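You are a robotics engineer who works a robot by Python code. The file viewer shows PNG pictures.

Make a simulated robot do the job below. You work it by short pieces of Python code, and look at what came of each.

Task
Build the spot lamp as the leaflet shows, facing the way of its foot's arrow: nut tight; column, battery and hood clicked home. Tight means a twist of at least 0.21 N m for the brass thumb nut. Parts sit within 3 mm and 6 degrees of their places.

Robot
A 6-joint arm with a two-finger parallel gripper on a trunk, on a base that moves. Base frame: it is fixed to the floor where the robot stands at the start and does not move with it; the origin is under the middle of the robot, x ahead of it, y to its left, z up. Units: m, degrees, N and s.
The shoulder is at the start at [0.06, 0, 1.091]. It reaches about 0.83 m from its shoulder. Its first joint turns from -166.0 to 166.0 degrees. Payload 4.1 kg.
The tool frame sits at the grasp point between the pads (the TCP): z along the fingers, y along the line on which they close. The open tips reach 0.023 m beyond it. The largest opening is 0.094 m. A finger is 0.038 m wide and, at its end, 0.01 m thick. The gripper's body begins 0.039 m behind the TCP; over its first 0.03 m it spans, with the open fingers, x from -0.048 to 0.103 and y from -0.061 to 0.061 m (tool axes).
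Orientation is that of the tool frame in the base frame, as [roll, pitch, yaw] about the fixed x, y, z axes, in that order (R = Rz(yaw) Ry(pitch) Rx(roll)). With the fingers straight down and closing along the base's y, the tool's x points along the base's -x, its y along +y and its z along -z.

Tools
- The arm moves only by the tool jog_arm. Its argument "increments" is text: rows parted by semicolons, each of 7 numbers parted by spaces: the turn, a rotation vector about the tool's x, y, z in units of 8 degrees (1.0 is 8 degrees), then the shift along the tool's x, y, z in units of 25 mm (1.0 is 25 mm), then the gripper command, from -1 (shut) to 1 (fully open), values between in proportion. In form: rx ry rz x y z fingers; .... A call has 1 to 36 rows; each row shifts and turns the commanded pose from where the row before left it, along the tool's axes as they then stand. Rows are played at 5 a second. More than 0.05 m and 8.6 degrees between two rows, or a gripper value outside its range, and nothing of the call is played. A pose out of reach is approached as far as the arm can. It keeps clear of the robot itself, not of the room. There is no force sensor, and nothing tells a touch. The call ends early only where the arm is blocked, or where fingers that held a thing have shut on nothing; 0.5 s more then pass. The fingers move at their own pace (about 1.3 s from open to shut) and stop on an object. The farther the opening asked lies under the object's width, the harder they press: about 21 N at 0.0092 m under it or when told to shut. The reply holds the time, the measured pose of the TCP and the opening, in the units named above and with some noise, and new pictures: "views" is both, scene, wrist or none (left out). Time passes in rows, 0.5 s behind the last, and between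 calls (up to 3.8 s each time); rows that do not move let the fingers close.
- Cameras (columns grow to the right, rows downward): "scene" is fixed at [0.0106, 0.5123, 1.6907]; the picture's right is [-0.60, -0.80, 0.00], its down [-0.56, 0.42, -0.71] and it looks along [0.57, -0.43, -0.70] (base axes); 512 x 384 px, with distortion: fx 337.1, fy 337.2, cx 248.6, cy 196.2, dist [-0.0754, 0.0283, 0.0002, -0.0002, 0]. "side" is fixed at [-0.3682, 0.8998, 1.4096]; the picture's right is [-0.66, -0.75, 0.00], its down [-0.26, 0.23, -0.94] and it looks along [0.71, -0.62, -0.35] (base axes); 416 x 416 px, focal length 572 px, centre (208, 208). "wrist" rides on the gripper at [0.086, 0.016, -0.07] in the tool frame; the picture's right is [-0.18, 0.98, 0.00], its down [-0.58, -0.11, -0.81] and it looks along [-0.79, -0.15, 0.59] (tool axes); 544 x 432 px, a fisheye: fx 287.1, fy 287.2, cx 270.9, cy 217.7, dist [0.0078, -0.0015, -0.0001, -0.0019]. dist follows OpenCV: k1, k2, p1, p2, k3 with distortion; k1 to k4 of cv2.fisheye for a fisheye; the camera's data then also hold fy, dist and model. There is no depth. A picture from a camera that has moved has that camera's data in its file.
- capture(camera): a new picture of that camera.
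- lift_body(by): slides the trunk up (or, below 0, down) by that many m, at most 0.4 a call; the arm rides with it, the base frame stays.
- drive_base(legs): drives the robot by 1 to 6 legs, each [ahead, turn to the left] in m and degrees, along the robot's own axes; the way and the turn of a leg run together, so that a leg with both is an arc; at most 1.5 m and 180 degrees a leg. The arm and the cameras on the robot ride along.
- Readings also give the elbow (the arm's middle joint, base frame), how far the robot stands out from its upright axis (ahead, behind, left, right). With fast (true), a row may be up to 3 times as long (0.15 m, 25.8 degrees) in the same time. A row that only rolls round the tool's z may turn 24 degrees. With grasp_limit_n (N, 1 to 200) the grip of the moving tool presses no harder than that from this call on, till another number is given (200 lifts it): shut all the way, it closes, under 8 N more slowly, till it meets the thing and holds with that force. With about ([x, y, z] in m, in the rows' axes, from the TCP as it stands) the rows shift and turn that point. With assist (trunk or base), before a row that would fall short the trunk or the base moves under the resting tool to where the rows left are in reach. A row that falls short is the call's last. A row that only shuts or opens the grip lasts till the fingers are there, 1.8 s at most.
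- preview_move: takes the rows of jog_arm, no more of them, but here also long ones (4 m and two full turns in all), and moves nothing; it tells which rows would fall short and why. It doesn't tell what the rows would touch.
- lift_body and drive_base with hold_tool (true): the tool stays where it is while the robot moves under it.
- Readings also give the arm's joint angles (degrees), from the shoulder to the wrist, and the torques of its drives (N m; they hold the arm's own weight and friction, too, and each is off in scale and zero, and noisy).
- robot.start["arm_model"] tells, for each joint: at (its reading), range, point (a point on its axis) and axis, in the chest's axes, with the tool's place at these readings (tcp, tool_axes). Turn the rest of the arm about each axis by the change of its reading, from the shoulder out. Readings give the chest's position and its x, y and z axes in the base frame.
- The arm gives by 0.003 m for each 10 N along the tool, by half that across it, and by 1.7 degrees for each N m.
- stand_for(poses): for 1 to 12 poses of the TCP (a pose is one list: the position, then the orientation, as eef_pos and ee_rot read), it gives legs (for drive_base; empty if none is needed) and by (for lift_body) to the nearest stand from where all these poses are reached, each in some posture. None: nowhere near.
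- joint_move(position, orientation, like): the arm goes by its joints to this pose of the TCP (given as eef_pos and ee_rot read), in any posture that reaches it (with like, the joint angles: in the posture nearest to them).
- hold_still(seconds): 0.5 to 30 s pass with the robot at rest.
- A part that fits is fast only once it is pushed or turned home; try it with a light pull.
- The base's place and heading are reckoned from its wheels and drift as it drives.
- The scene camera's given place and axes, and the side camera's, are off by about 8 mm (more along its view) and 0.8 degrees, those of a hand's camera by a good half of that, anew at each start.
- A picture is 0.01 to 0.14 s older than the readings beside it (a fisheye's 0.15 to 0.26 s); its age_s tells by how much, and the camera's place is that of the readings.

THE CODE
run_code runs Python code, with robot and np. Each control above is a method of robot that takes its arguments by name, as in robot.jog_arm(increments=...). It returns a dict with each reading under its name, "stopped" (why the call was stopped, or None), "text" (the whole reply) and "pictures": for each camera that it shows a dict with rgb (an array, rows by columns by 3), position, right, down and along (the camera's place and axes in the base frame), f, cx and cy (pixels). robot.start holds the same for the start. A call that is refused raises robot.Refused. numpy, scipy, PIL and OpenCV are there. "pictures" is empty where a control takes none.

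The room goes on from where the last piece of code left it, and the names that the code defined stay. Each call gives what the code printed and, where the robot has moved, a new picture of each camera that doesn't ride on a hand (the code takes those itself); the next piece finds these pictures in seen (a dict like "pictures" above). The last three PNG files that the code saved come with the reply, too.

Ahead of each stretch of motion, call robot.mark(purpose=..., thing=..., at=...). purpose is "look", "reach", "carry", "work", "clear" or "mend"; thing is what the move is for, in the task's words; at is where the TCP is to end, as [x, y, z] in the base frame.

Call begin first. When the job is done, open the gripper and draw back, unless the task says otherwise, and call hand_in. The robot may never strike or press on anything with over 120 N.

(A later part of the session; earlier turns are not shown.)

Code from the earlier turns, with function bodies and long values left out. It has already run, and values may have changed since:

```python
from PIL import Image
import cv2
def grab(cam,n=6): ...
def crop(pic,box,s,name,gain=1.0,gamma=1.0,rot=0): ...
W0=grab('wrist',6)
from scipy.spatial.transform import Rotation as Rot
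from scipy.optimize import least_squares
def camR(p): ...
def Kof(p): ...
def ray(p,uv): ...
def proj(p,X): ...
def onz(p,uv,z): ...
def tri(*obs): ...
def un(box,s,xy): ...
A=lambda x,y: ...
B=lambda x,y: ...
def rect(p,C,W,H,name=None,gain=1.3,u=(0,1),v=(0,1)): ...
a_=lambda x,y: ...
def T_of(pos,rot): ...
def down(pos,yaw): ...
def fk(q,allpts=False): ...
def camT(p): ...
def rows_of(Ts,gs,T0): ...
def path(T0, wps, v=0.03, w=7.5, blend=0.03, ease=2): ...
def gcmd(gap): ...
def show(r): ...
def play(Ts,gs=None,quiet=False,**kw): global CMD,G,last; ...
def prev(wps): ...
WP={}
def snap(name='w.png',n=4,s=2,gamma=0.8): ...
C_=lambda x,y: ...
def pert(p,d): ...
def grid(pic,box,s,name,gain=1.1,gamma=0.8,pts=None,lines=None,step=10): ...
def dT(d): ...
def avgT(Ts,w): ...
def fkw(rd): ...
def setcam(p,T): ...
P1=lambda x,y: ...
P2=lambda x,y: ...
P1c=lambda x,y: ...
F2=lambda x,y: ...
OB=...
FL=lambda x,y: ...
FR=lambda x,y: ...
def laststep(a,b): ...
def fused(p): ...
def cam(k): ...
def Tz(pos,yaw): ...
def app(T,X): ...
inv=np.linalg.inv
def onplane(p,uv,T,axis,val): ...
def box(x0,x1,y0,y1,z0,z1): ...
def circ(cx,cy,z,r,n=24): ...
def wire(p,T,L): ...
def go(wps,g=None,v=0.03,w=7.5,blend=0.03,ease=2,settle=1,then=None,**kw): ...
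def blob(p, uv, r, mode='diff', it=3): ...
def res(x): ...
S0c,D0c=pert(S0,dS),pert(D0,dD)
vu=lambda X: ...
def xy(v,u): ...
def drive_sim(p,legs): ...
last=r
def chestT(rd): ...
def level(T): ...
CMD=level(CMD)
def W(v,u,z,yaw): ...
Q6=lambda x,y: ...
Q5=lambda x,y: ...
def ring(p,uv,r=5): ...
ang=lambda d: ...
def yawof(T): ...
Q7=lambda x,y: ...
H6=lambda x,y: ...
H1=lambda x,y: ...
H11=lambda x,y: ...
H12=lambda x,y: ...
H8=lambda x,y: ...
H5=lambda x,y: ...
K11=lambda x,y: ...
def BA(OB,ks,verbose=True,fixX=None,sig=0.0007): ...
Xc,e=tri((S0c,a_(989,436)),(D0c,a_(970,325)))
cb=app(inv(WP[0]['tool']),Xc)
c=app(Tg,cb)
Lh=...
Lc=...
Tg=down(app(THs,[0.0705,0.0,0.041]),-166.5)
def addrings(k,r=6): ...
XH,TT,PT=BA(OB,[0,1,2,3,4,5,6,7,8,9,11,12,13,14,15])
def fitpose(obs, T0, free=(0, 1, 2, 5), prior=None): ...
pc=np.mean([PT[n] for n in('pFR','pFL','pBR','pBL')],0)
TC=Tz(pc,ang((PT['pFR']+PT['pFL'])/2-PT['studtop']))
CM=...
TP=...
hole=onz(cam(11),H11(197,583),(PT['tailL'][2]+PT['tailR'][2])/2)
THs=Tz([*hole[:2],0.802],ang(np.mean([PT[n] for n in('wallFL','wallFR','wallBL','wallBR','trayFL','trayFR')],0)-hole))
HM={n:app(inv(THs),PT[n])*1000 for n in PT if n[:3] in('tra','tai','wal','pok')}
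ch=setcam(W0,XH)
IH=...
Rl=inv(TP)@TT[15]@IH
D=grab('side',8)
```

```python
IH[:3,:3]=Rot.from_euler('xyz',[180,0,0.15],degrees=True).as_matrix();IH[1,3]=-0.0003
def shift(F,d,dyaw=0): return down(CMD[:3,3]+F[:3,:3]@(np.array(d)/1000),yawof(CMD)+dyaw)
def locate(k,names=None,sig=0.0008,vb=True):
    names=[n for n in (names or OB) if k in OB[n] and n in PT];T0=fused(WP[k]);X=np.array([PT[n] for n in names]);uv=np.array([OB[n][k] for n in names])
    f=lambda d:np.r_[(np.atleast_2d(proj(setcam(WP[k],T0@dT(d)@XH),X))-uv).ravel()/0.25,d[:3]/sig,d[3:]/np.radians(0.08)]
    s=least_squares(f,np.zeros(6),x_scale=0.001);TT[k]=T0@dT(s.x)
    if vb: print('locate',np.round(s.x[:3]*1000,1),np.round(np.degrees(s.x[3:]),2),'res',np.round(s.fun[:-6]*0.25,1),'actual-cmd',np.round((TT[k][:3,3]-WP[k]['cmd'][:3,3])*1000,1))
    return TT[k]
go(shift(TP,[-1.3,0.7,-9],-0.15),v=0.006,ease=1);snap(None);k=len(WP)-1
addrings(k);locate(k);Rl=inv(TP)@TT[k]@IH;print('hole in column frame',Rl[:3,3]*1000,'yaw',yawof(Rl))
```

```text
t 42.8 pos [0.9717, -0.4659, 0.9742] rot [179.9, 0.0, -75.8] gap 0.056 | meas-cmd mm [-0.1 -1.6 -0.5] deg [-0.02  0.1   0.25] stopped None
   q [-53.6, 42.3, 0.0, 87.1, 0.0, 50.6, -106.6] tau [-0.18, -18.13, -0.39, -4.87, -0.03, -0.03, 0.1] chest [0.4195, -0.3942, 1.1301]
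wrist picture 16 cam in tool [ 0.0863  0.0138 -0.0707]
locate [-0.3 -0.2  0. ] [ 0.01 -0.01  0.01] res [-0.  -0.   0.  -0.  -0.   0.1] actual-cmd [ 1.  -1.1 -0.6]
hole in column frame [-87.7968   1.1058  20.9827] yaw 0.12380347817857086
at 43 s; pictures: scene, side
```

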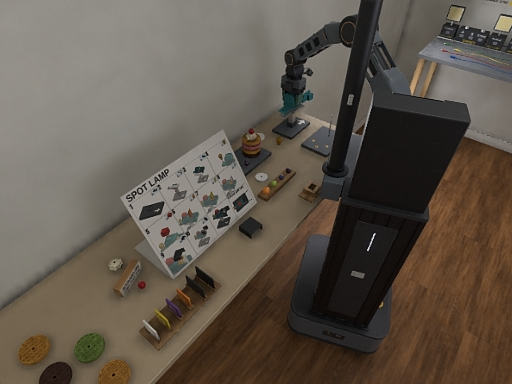

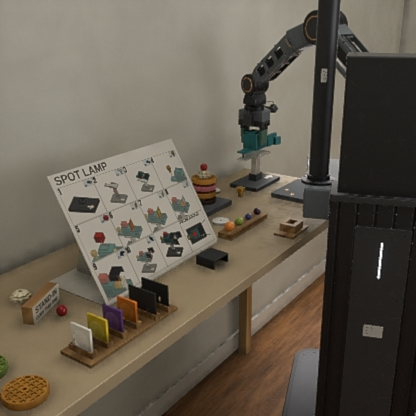

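```python
def track(pa,pb,uv,h=7,s=8):
    # sub-pixel shift of a patch from picture a to b
    g=lambda p:np.asarray(p['rgb'],np.float32)
    x,y=[int(round(v)) for v in uv];up=lambda a:cv2.resize(a,None,fx=8,fy=8,interpolation=cv2.INTER_CUBIC)
    m=cv2.matchTemplate(up(g(pb)[y-h-s:y+h+s+1,x-h-s:x+h+s+1]),up(g(pa)[y-h:y+h+1,x-h:x+h+1]),cv2.TM_CCOEFF_NORMED)
    j,i=np.unravel_index(m.argmax(),m.shape);return np.array([i/8-s,j/8-s,m.max()])
go([shift(TP,[-0.9,-0.9,-2.5],-0.1),shift(TP,[-0.9,-0.9,-8.5],-0.1)],v=0.004,ease=1,blend=0.001);snap('a.png');k=len(WP)-1
addrings(k);locate(k);Rl=inv(TP)@TT[k]@IH;print('hole in column frame',Rl[:3,3]*1000,'yaw',yawof(Rl))
for q in[(666,166),(590,150),(358,210),(289,235)]: print(track(WP[15],WP[k],F2(*q)))
D=grab('side',8);grid(D,(225,115,300,200),12,'b.png',1.4)
```

```text
t 43.9 pos [0.9708, -0.4655, 0.9651] rot [179.8, 0.0, -75.8] gap 0.056 | meas-cmd mm [ 0.1 -1.8 -1.1] deg [-0.05  0.19  0.35] stopped None
   q [-53.7, 42.9, 0.0, 87.7, 0.0, 49.4, -106.5] tau [-0.21, -18.25, -0.24, -4.91, -0.04, -0.03, 0.06] chest [0.4195, -0.3942, 1.1301]
wrist picture 17 cam in tool [ 0.0854  0.0145 -0.0717]
locate [-0.5  0.1 -0.3] [-0.01 -0.02  0.02] res [ 0.  -0.   0.   0.  -0.   0.1] actual-cmd [ 0.2 -0.7 -0.1]
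hole in column frame [-89.3389  -0.506   12.9263] yaw 0.11031470891793624
[2.75   0.125  0.9363]
[ 0.125  -0.25    0.9916]
[0.     0.     0.9991]
[-8.      8.      0.6433]
at 44 s; pictures: scene, side, a.png, b.png
```

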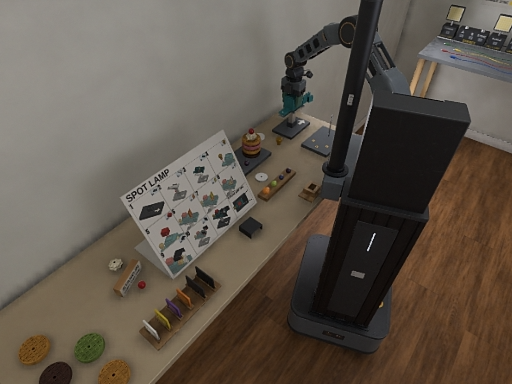

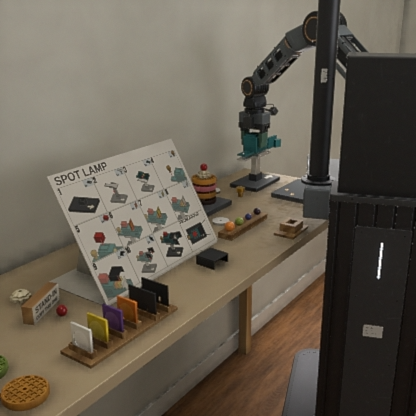

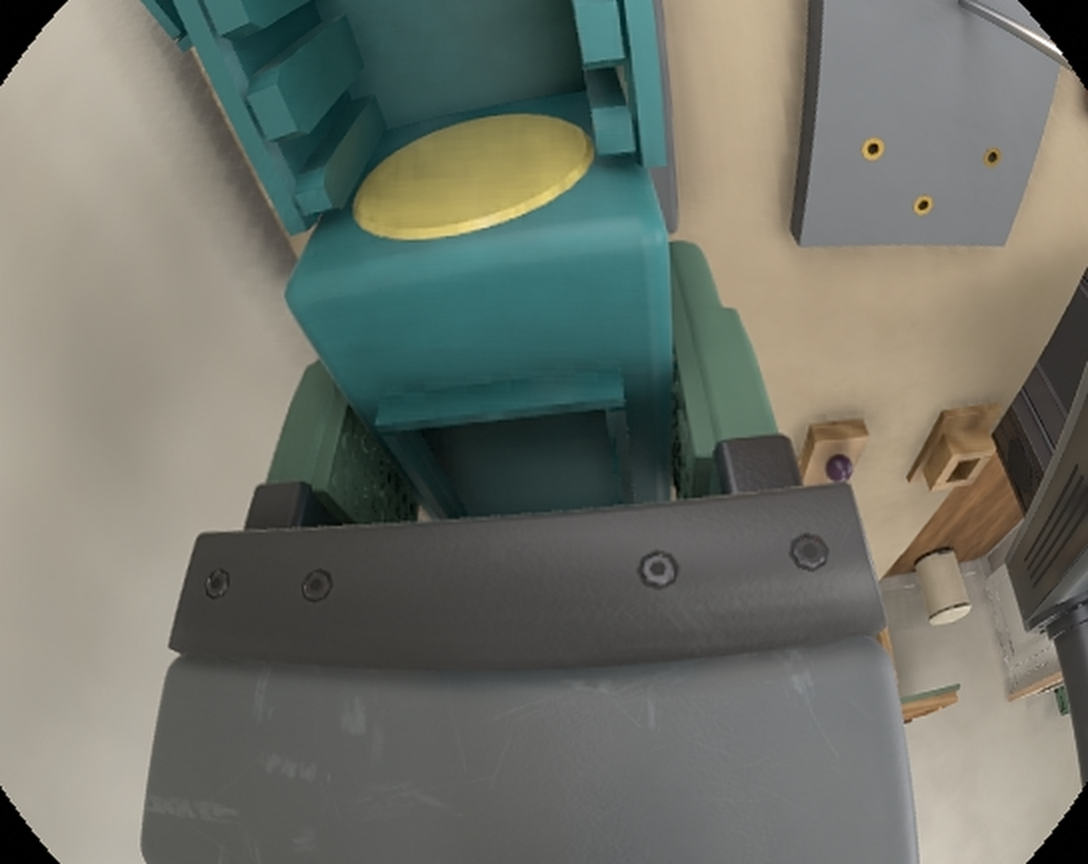

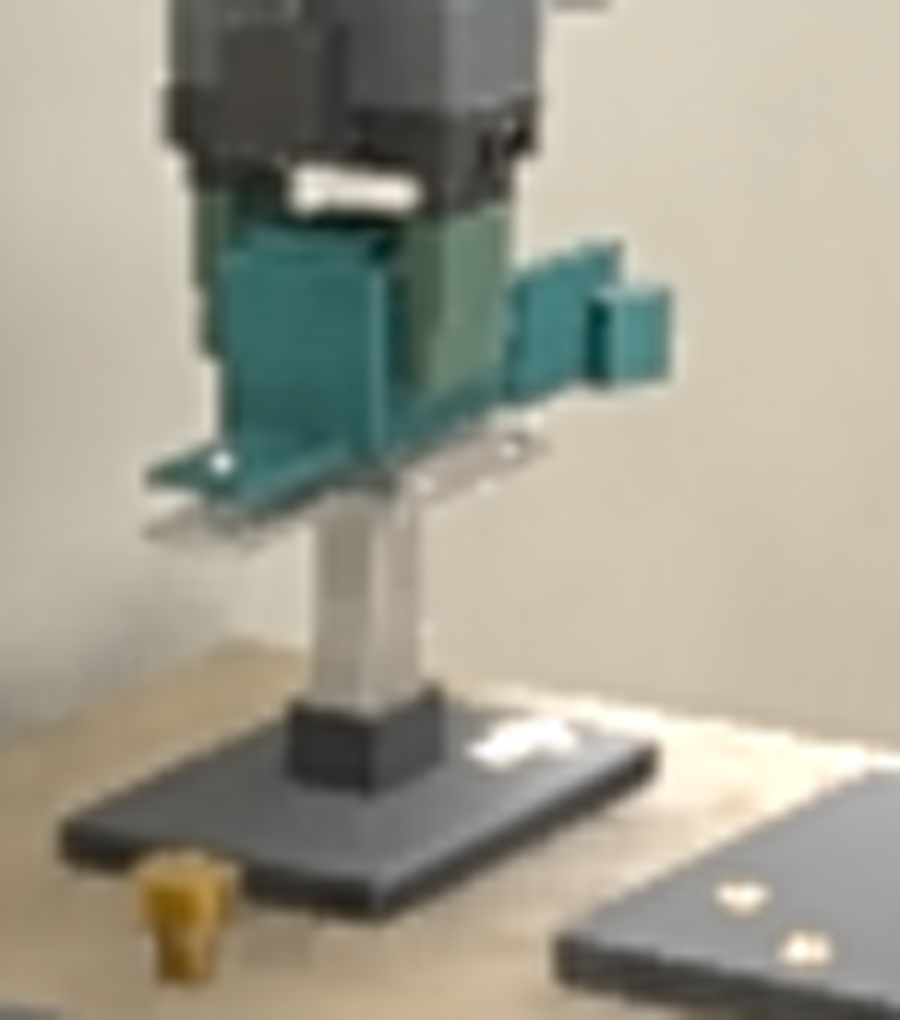

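```python
go([shift(TP,[0.3,0.3,-3]),shift(TP,[0.3,0.3,-14.5])],v=0.005,ease=1,blend=0.001);snap(None);k=len(WP)-1
addrings(k);locate(k);Rl=inv(TP)@TT[k]@IH;print('hole in column frame',Rl[:3,3]*1000,'yaw',yawof(Rl))
for q in[(590,150),(358,210)]: print(track(WP[15],WP[k],F2(*q)))
D=grab('side',8);grid(D,(225,115,300,200),12,'b.png',1.4)
TN=Tz([*PT['nuttop'][:2],0.802],0);print(PT['nuttop'])
Ln=circ(0,0,28,12)+circ(0,0,14,12)+circ(0,0,0,6.5)
grid(WP[12],(225,185,270,240),16,'a.png',1.4,lines=wire(cam(12),TN,Ln))
grid(WP[11],(220,92,265,147),16,'c.png',1.4,lines=wire(cam(11),TN,Ln))
```

```text
t 45.0 pos [0.973, -0.4643, 0.9552] rot [-180.0, 0.0, -75.8] gap 0.056 | meas-cmd mm [ 1.9 -0.4  3.5] deg [ 0.   -0.    0.35] stopped None
   q [-53.7, 44.2, 0.0, 87.4, 0.0, 48.3, -106.5] tau [0.62, -14.91, -0.74, -3.28, -0.08, -0.37, -0.01] chest [0.419, -0.3939, 1.1303]
wrist picture 18 cam in tool [ 0.0877  0.0163 -0.0708]
locate [-0.5  0.2 -0.2] [-0.01 -0.01  0.02] res [ 0.1  0.  -0.   0.  -0.1  0. ] actual-cmd [ 1.2 -0.5  4.1]
hole in column frame [-88.9642   0.9029   2.6642] yaw 0.0847997305498219
[ 0.125  -0.25    0.9848]
[ 0.     -0.125   0.9952]
[ 0.9157 -0.3479  0.829 ]
at 45 s; pictures: scene, side, b.png, a.png, c.png
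```

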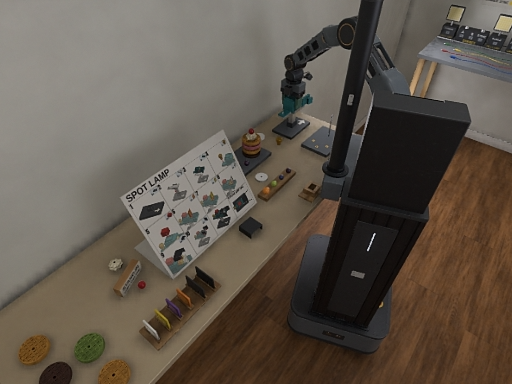

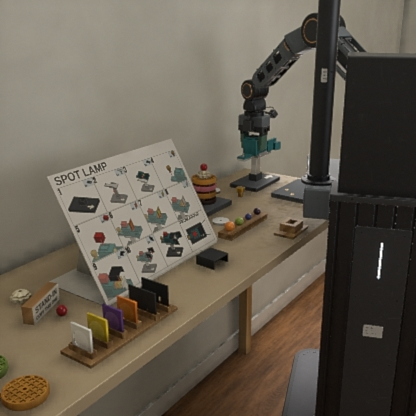

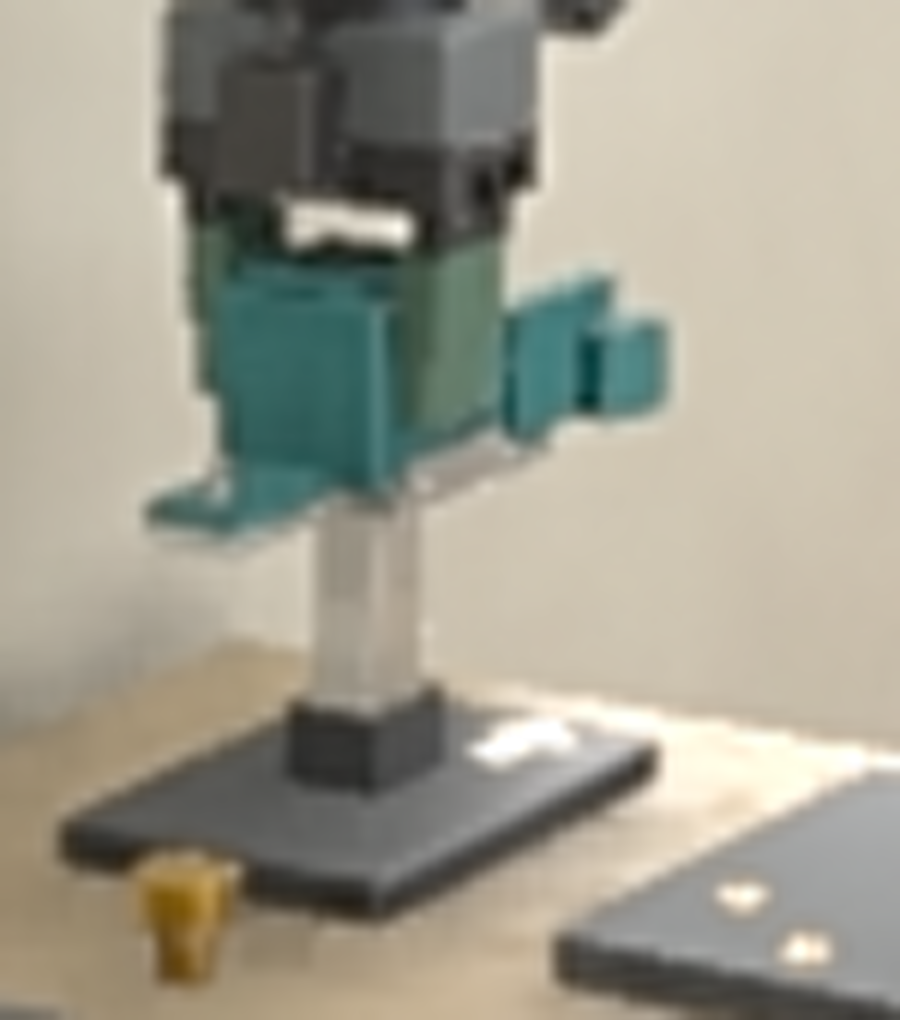

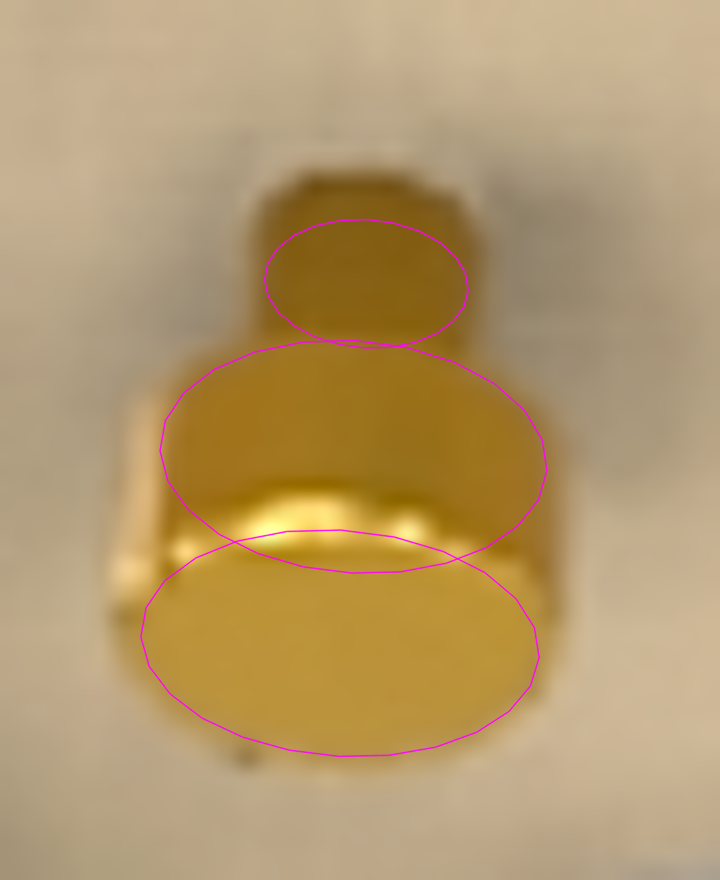

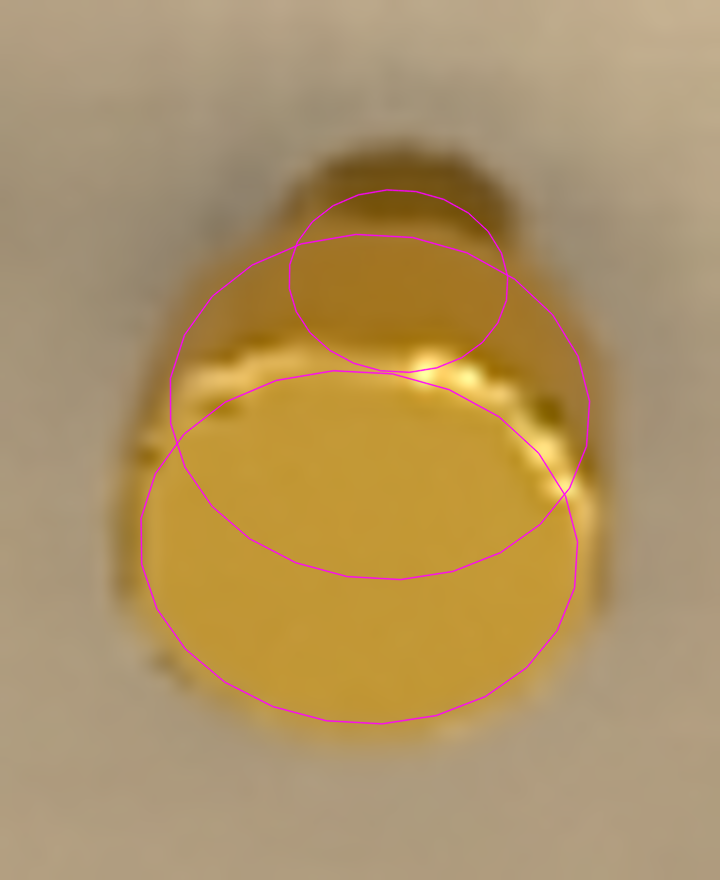

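```python
ZT=0.7995
def Ry(a): return dT([0,0,0,0,np.radians(a),0])
def Tr(x,y,z): return dT([x,y,z,0,0,0])
def nutpose(head,yaw,tilt=10,back=0): return down(head,yaw)@Ry(tilt)@Tr(0,0,-0.013-back)
nh=np.array([0.9157,-0.3479,ZT+0.023])
robot.mark(purpose='clear',thing='lamp housing',at=list(CMD[:3,3]+[0,0,0.03]))
T=shift(TP,[0,0.5,3]);play([T,T],[-1,gcmd(0.072)],quiet=True)
robot.mark(purpose='reach',thing='brass thumb nut',at=list(nutpose(nh,-94)[:3,3]))
go([shift(TP,[-45,0,32]),nutpose(nh,-90,8,0.145),nutpose(nh,-94,10,0.11),nutpose(nh,-94,10,0.045)],blend=0.025,v=0.025);snap('a.png')
D=grab('side',8);grid(D,(200,115,300,215),10,'b.png',1.4)
S=grab('scene',8);grid(S,(240,70,330,160),10,'c.png',1.4)
```

```text
t 48.9 pos [0.9169, -0.3384, 0.8797] rot [179.8, -10.0, -93.7] gap 0.0717 | meas-cmd mm [ 0.5 -0.5  0.1] deg [0.01 0.2  0.27] stopped None
   q [-72.3, 49.4, 0.0, 94.8, -14.5, 40.3, -58.4] tau [-0.06, -17.04, -0.41, -3.58, -0.06, 0.07, 0.06] chest [0.4194, -0.3941, 1.1301]
wrist picture 19 cam in tool [ 0.0863  0.0143 -0.069 ]
at 49 s; pictures: scene, side, a.png, b.png, c.png
```

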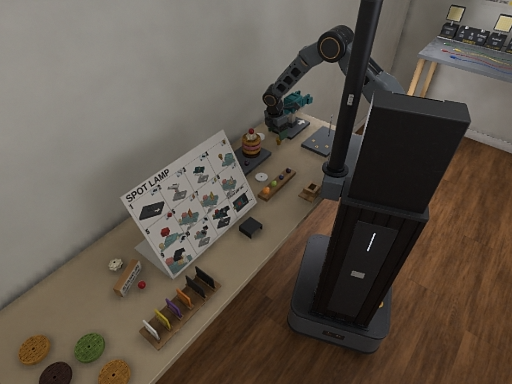

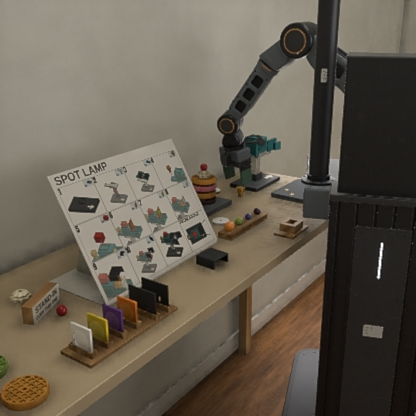

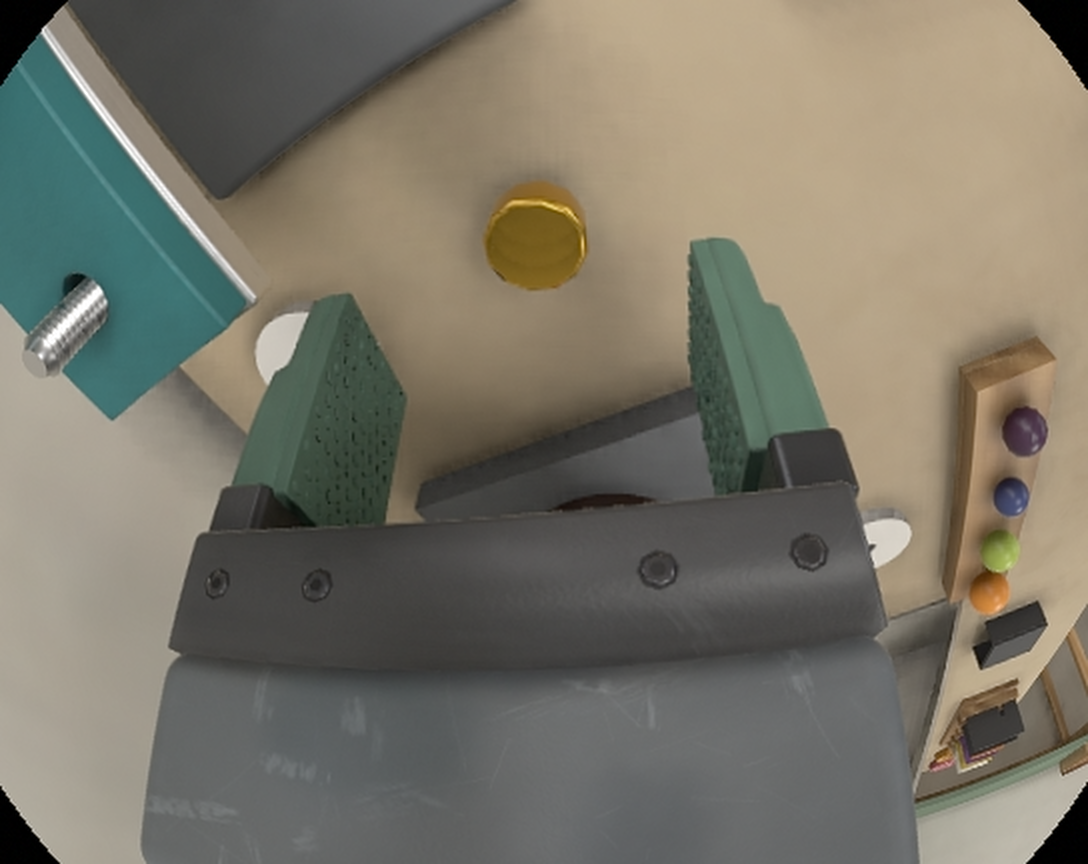

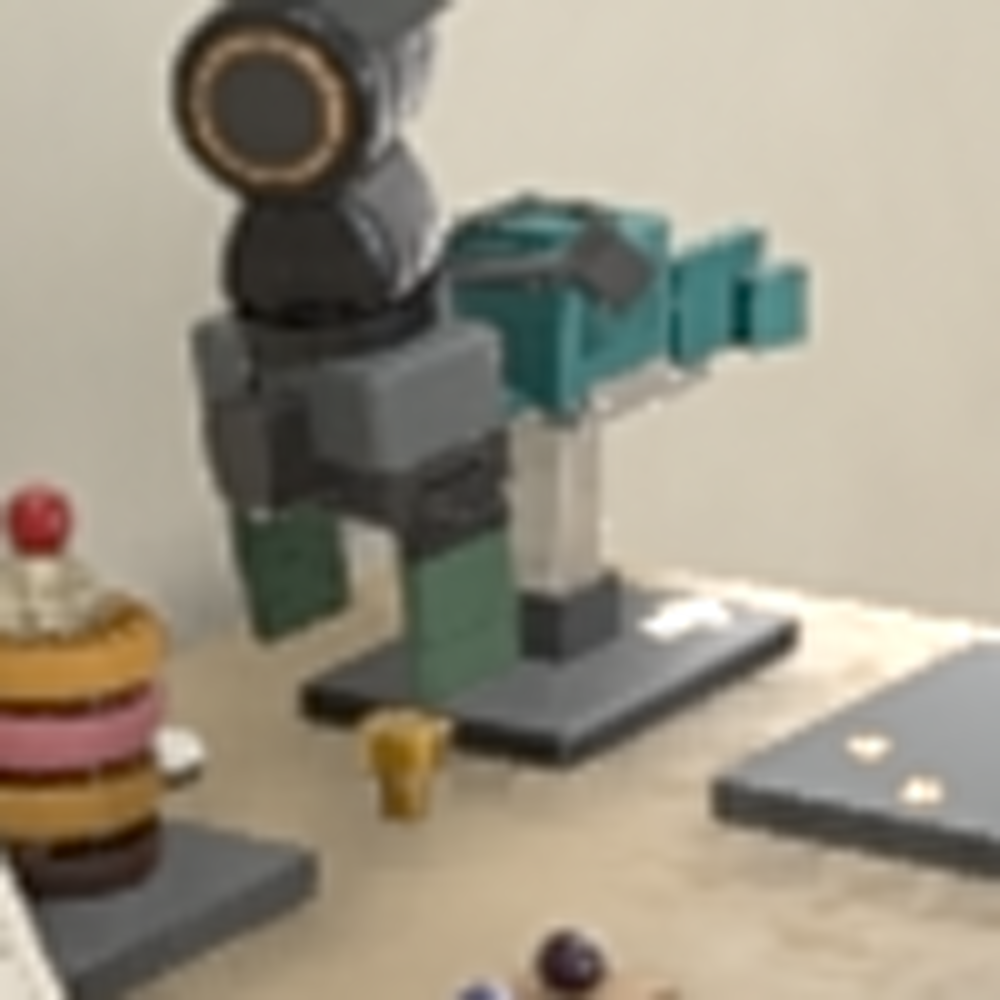

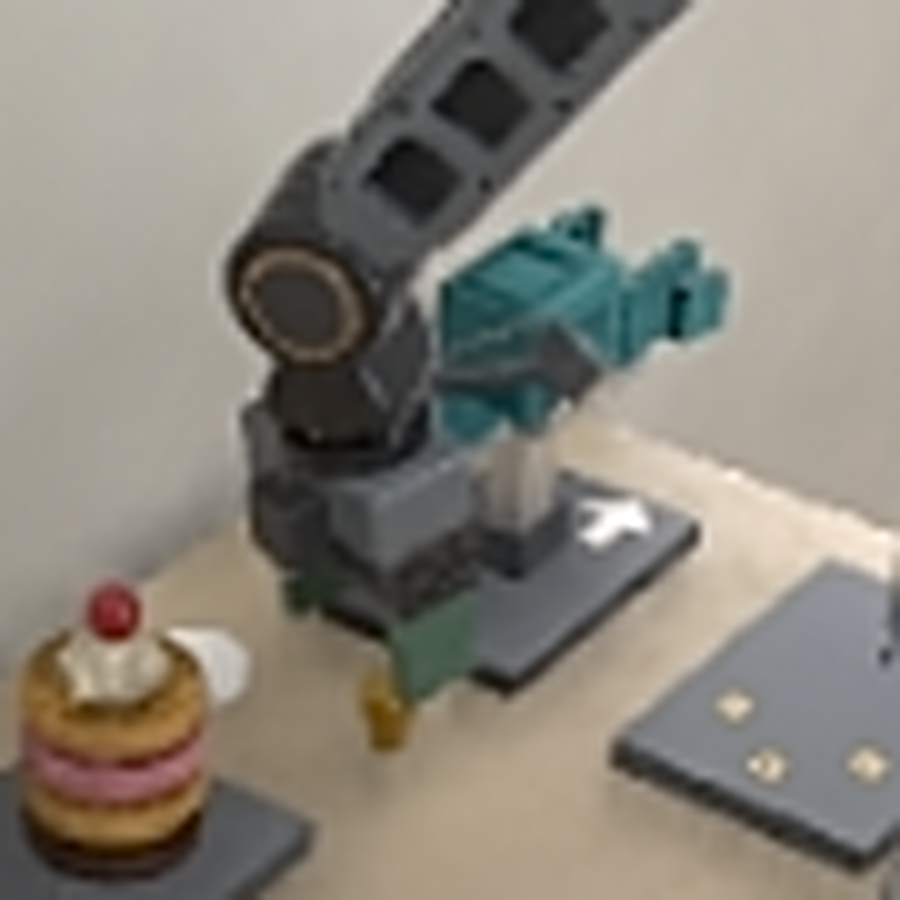

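```python
OB['purple'][19]=F2(1025,431);OB['blue'][19]=F2(1011,496);OB['green'][19]=F2(1000,551);OB['orange'][19]=F2(989,593);OB['nuttop'][19]=F2(535,244)
XH,TT,PT=BA(OB,[0,1,2,3,4,5,6,7,8,9,11,12,13,14,15,18,19]);print(PT['nuttop'])
def ortho(p,T,xr,yr,z,name,ppm=12,gain=1.3,gamma=0.8,L=None,tick=10):
    # view from above of the plane z (mm) of frame T: x to the right, y up
    xs=np.arange(xr[0],xr[1],1/ppm);ys=np.arange(yr[1],yr[0],-1/ppm);X,Y=np.meshgrid(xs,ys)
    m=proj(p,app(T,np.c_[X.ravel(),Y.ravel(),np.full(X.size,z)]/1000)).reshape(*X.shape,2).astype(np.float32)
    o=cv2.remap(np.asarray(p['rgb'],np.float32),m[...,0],m[...,1],cv2.INTER_CUBIC);o=np.ascontiguousarray((np.clip(o*gain/255,0,1)**gamma*255).astype(np.uint8))
    f=lambda x,y:(int(round((x-xr[0])*ppm)),int(round((yr[1]-y)*ppm)))
    for x in range(int(np.ceil(xr[0]/tick))*tick,int(xr[1]),tick):
        cv2.putText(o,str(x),(f(x,0)[0]-10,12),0,0.4,(255,255,0),1)
        for y in range(int(np.ceil(yr[0]/tick))*tick,int(yr[1]),tick):
            cv2.drawMarker(o,f(x,y),(255,0,0),cv2.MARKER_CROSS,7,1);cv2.putText(o,str(y),(0,f(0,y)[1]+4),0,0.4,(255,255,0),1)
    for a,b in (L or []): cv2.line(o,f(*a[:2]),f(*b[:2]),(255,0,255),1,cv2.LINE_AA)
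    if name: Image.fromarray(o).save(name)
    return o
TN=Tz([*PT['nuttop'][:2],ZT],0)
Image.fromarray(np.hstack([ortho(cam(k),TN,(-20,20),(-20,20),29.5,None,14) for k in(19,11)])).save('a.png')
ortho(cam(19),TP,(-115,-60),(-25,25),17,'b.png',14)
ortho(cam(19),TP,(-115,-60),(-25,25),5.5,'c.png',14)
```

```text
cost 101.01826506917456 n 251
handeye mm [ 3.7357  1.5509 -2.2858] deg [-0.1346 -0.0603 -0.2702] groups [-0.0003  0.0025  0.0004]
0 [0.2 0.4 0.3] [ 0.05  0.04 -0.1 ]; 1 [-0.5 -0.2  0.2] [-0.07  0.02  0.06]; 2 [-0.1  0.4  0.1] [-0.04 -0.02 -0.2 ]; 3 [ 0.1 -0.1  0. ] [ 0.09 -0.05  0.03]; 4 [0.9 0.1 0.4] [0.02 0.02 0.09]; 5 [ 0.7 -0.5  0.2] [0.   0.03 0.03]; 6 [0.5 0.9 0.1] [-0.02  0.01 -0.02]; 7 [-0.5  0.  -0.3] [-0.01 -0.02  0.02]; 8 [ 0.2 -0.1  0.2] [ 0.04  0.   -0.  ]; 9 [-0.2  0.2  0.6] [-0.03 -0.01 -0.04]; 11 [ 0.3 -0.4 -1. ] [0.09 0.03 0.02]; 12 [-0.8 -0.1  0.1] [ 0.07  0.   -0.23]; 13 [ 0.3  0.4 -0.2] [-0.04 -0.01  0.05]; 14 [ 0.1  0.  -0.3] [-0.05 -0.04  0.09]; 15 [ 0.1 -0.1  0.3] [ 0.02  0.   -0.02]; 18 [-0.4  0.1 -0.2] [-0.01 -0.01  0.02]; 19 [-0.4  0.1 -1.5] [-0.02  0.   -0.04]; {('trayFL', 1): array([-0.4, -1.3]), ('trayFR', 1): array([ 0.2, -1.2]), ('pokLrt', 1): array([0.3, 0.7]), ('trayBR', 11): array([ 0. , -1.3]), ('cRLf', 11): array([-0. ,  0.8])}
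[ 0.9154 -0.3482  0.8292]
at 49 s; pictures: a.png, b.png, c.png
```

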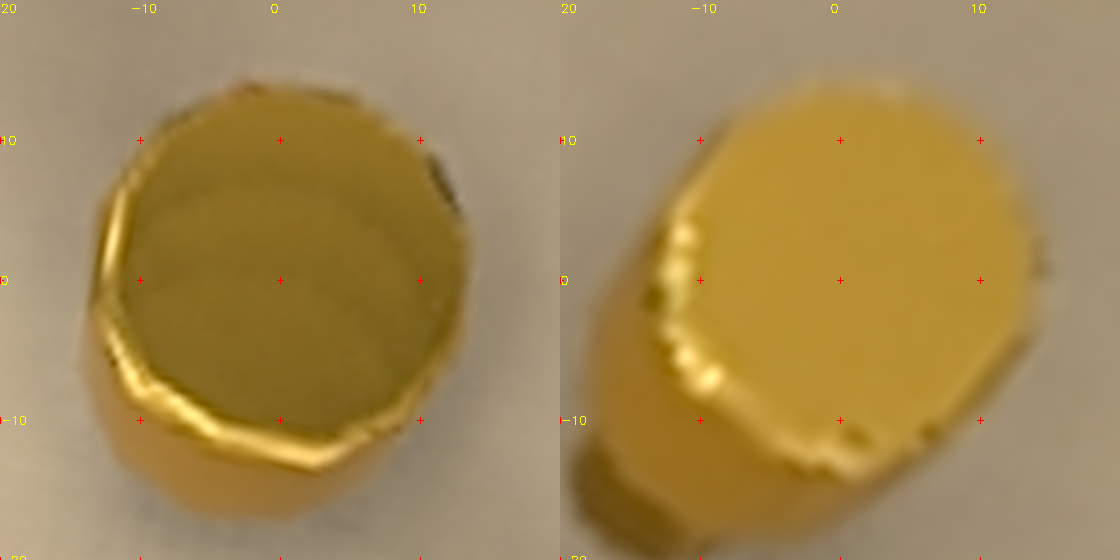

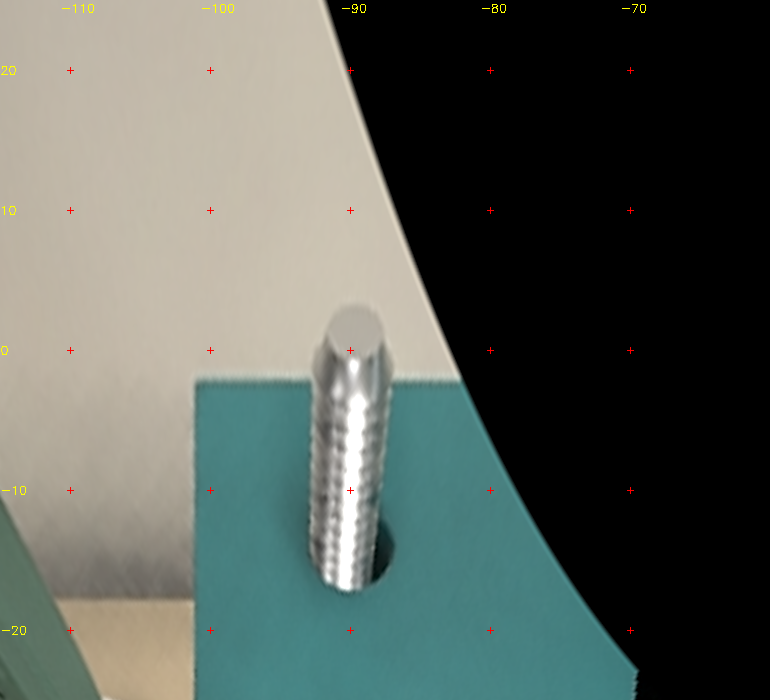

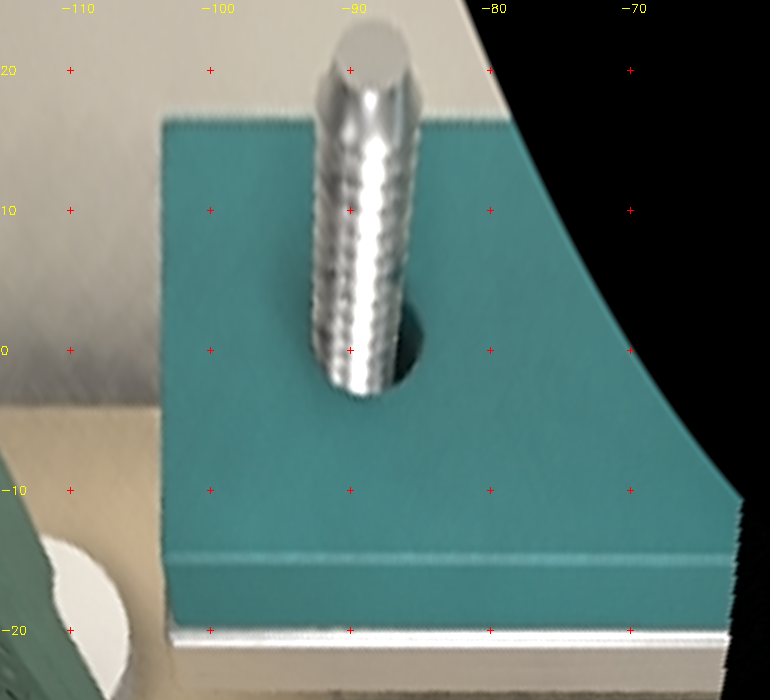

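```python
print((TT[19][:3,3]-CMD[:3,3])*1000)
nh=np.array([0.9157,-0.3477,ZT+0.023])
go(nutpose(nh-[0.0003,-0.0003,0],-93.8),v=0.015,g=gcmd(0.046),then=-1);snap('a.png')
stud=app(TP,[-0.0896,0.0003,0.0175]);print(stud)
robot.mark(purpose='carry',thing='brass thumb nut',at=list(stud+[0,0,0.036]))
go([nutpose(nh,-93.8,10,0.155),nutpose(stud+[0,0,0.023+0.022],-60),nutpose(stud+[0,0,0.023+0.007],-24)],blend=0.025,v=0.025);snap('b.png')
D=grab('side',8);grid(D,(200,95,300,195),10,'c.png',1.4)
```

```text
[1.307  0.2026 1.1088]
t 51.2 pos [0.9176, -0.3441, 0.8334] rot [179.8, -10.1, -93.7] gap 0.0267 | meas-cmd mm [ 2.1  1.  -1.9] deg [-0.09  0.2   0.07] stopped None
   q [-71.6, 55.6, 0.0, 93.0, -16.2, 36.0, -57.1] tau [-0.14, -17.37, -0.44, -3.21, -0.02, 0.1, 0.08] chest [0.4193, -0.3941, 1.1301]
wrist picture 20 cam in tool [ 0.0873  0.0151 -0.0705]
[ 0.9551 -0.3974  0.9306]
t 55.1 pos [0.9551, -0.3981, 0.9739] rot [179.7, -10.0, -23.8] gap 0.0267 | meas-cmd mm [ 2.1 -1.6  0.5] deg [-0.27  0.12  0.15] stopped None
   q [-63.2, 36.3, 0.0, 98.8, -9.1, 36.9, -142.0] tau [-0.28, -16.28, -0.59, -4.33, 0.05, -0.36, 0.05] chest [0.4194, -0.3942, 1.1301]
wrist picture 21 cam in tool [ 0.0867  0.0152 -0.0695]
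at 55 s; pictures: scene, side, a.png, b.png, c.png
```

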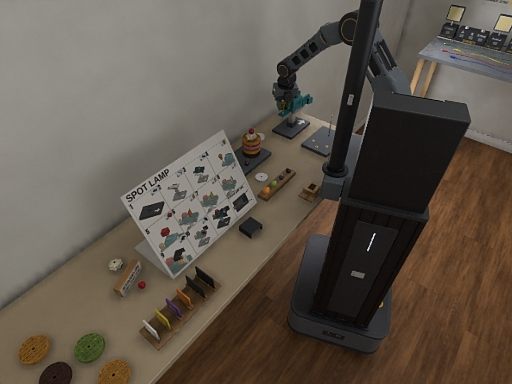

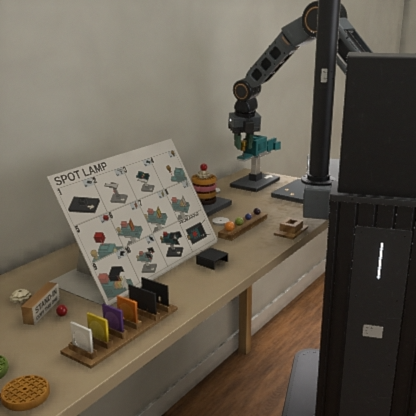

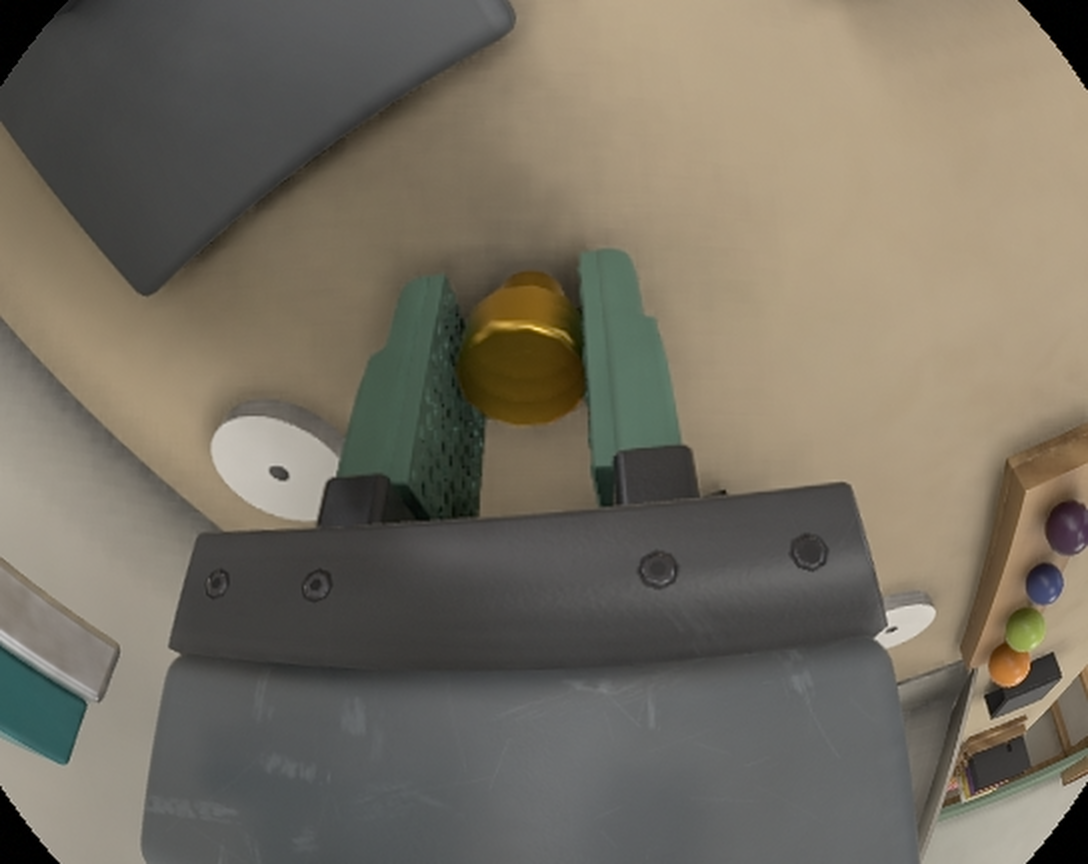

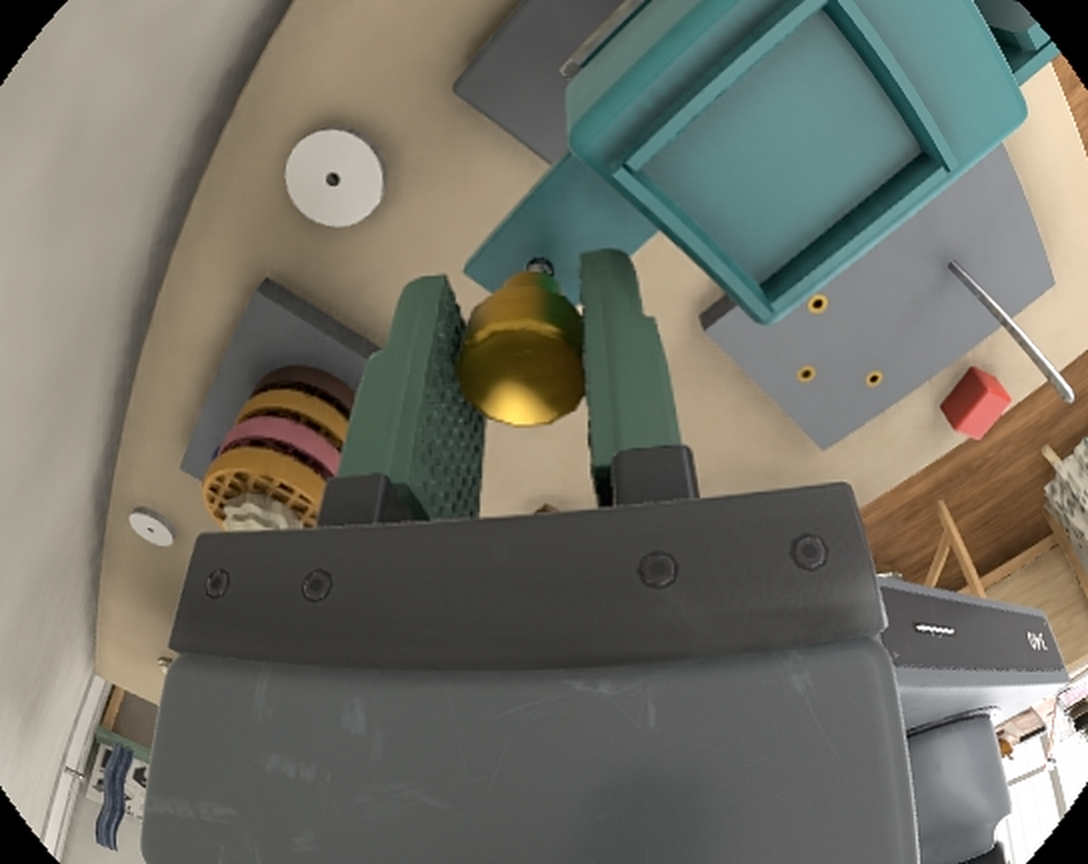

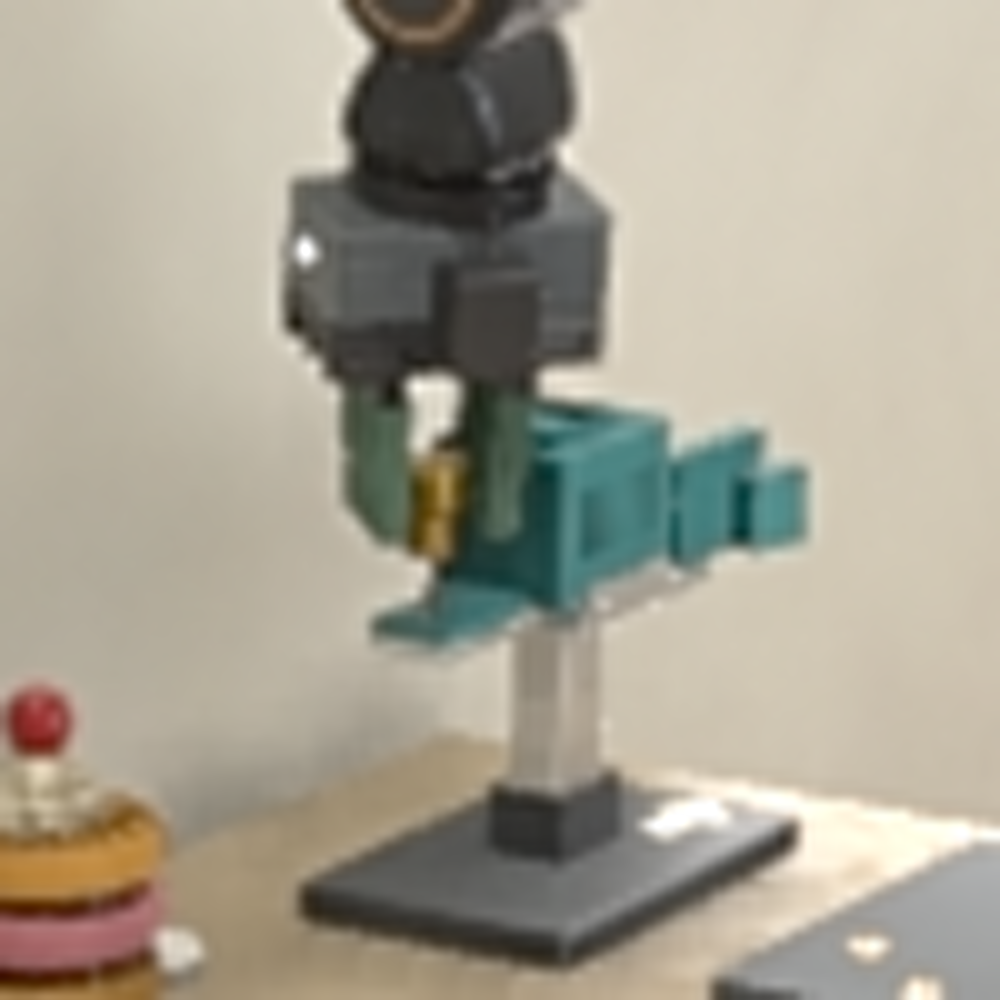

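```python
OB['purple'][20]=F2(1068,527);OB['blue'][20]=F2(1044,583);OB['green'][20]=F2(1025,629);OB['orange'][20]=F2(1009,665);OB['disc3'][20]=blob(WP[20],F2(278,472),4);OB['disc'][20]=blob(WP[20],F2(892,629),2)
addrings(21,5);OB['disc3'][21]=blob(WP[21],F2(333,179),3);OB['disc2'][21]=blob(WP[21],F2(149,529),1.3)
OB['LtBL']={21:F2(610,178)};OB['LtBR']={21:F2(766,325)};OB['LtFR']={21:F2(963,163)};OB['LtailL']={21:F2(463,271),19:F2(112,421),20:F2(67,766)}
XH,TT,PT=BA(OB,[0,1,2,3,4,5,6,7,8,9,11,12,13,14,15,18,19,20,21])
print('tail corner',app(inv(TP),PT['LtailL'])*1000)
NI=inv(nutpose([0,0,0.023],0))   # nut's bottom frame in the tool, as planned
ch=setcam(WP[21],XH)
o1=ortho(ch,NI,(-20,20),(-20,20),29,None,14,L=circ(0,0,0,13.4));o2=ortho(ch,NI,(-20,20),(-20,20),-0.5,None,14,L=circ(0,0,0,7.2))
Image.fromarray(np.hstack([o1,o2])).save('a.png')
print('nut frame at grasp',(TT[20]@NI)[:3,3],PT['nuttop'])
ortho(cam(21),TP,(-115,-60),(-25,25),5.5,'b.png',14,L=circ(-89.6,0.3,0,3)+circ(-88.7,0.7,0,4))
print('nut bottom in column frame',(inv(TP)@TT[21]@NI)[:3,3]*1000,(inv(TP)@TT[21]@NI)[:3,2],'act-cmd',inv(TP)[:3,:3]@(TT[21][:3,3]-CMD[:3,3])*1000)
ortho(cam(19),TP,(-115,-60),(-25,25),5.5,'c.png',14,L=circ(-89.6,0.3,0,3)+circ(-88.7,0.7,0,4));
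```

```text
cost 252.8170387902374 n 276
handeye mm [ 3.6305  1.5324 -1.8589] deg [-0.1414 -0.0279 -0.264 ] groups [0.0002 0.0021 0.0003]
0 [0.2 0.4 0.3] [ 0.05  0.05 -0.12]; 1 [-0.5 -0.2  0.2] [-0.05  0.02  0.05]; 2 [-0.1  0.4  0. ] [-0.02 -0.02 -0.19]; 3 [ 0.1 -0.1 -0. ] [ 0.13 -0.06  0.04]; 4 [0.8 0.1 0.4] [0.02 0.02 0.1 ]; 5 [ 0.7 -0.6  0.3] [0.01 0.03 0.03]; 6 [0.5 0.9 0.2] [-0.02  0.01 -0.03]; 7 [-0.4  0.  -0.2] [-0.01 -0.01  0.02]; 8 [ 0.2 -0.1  0.2] [ 0.04  0.   -0.01]; 9 [-0.1  0.2  0.6] [-0.03 -0.01 -0.04]; 11 [ 0.4 -0.4 -1. ] [0.11 0.05 0.03]; 12 [-0.8 -0.2 -0. ] [ 0.08  0.01 -0.23]; 13 [ 0.3  0.3 -0.3] [-0.01  0.    0.06]; 14 [ 0.2 -0.  -0.2] [-0.04 -0.04  0.1 ]; 15 [ 0.2 -0.1  0.4] [ 0.02  0.02 -0.01]; 18 [-0.3  0.1 -0.1] [-0.   -0.01  0.01]; 19 [-2.4  1.7 -0.6] [-0.02  0.02 -0.08]; 20 [ 4.5 -3.5  0.3] [-0.14 -0.48 -0.12]; 21 [-1.7 -2.2 -0.9] [-0.03  0.06  0.98]; {('trayFL', 1): array([-0.4, -1.3]), ('trayFR', 1): array([ 0.2, -1.2]), ('pokLrt', 1): array([0.3, 0.7]), ('trayBR', 11): array([ 0. , -1.3]), ('nuttop', 11): array([2.1, 0.1]), ('cRLf', 11): array([-0. ,  0.7]), ('nuttop', 12): array([1. , 0.5]), ('purple', 20): array([0.1, 1.6]), ('orange', 20): array([-0.1, -1.7]), ('disc', 20): array([ 0.8, -0.1]), ('disc3', 20): array([5.9, 3.8]), ('disc3', 21): array([-0. , -4.3]), ('LtailL', 21): array([0. , 0.7])}
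tail corner [-106.1083   15.2038    4.2822]
nut frame at grasp [ 0.9203 -0.3512  0.7984] [ 0.9136 -0.3476  0.8307]
nut bottom in column frame [-90.5976   1.5557  25.0362] [-0.0031  0.0016  1.    ] act-cmd [-1.1382  1.3351  0.5343]
at 55 s; pictures: a.png, b.png, c.png
```

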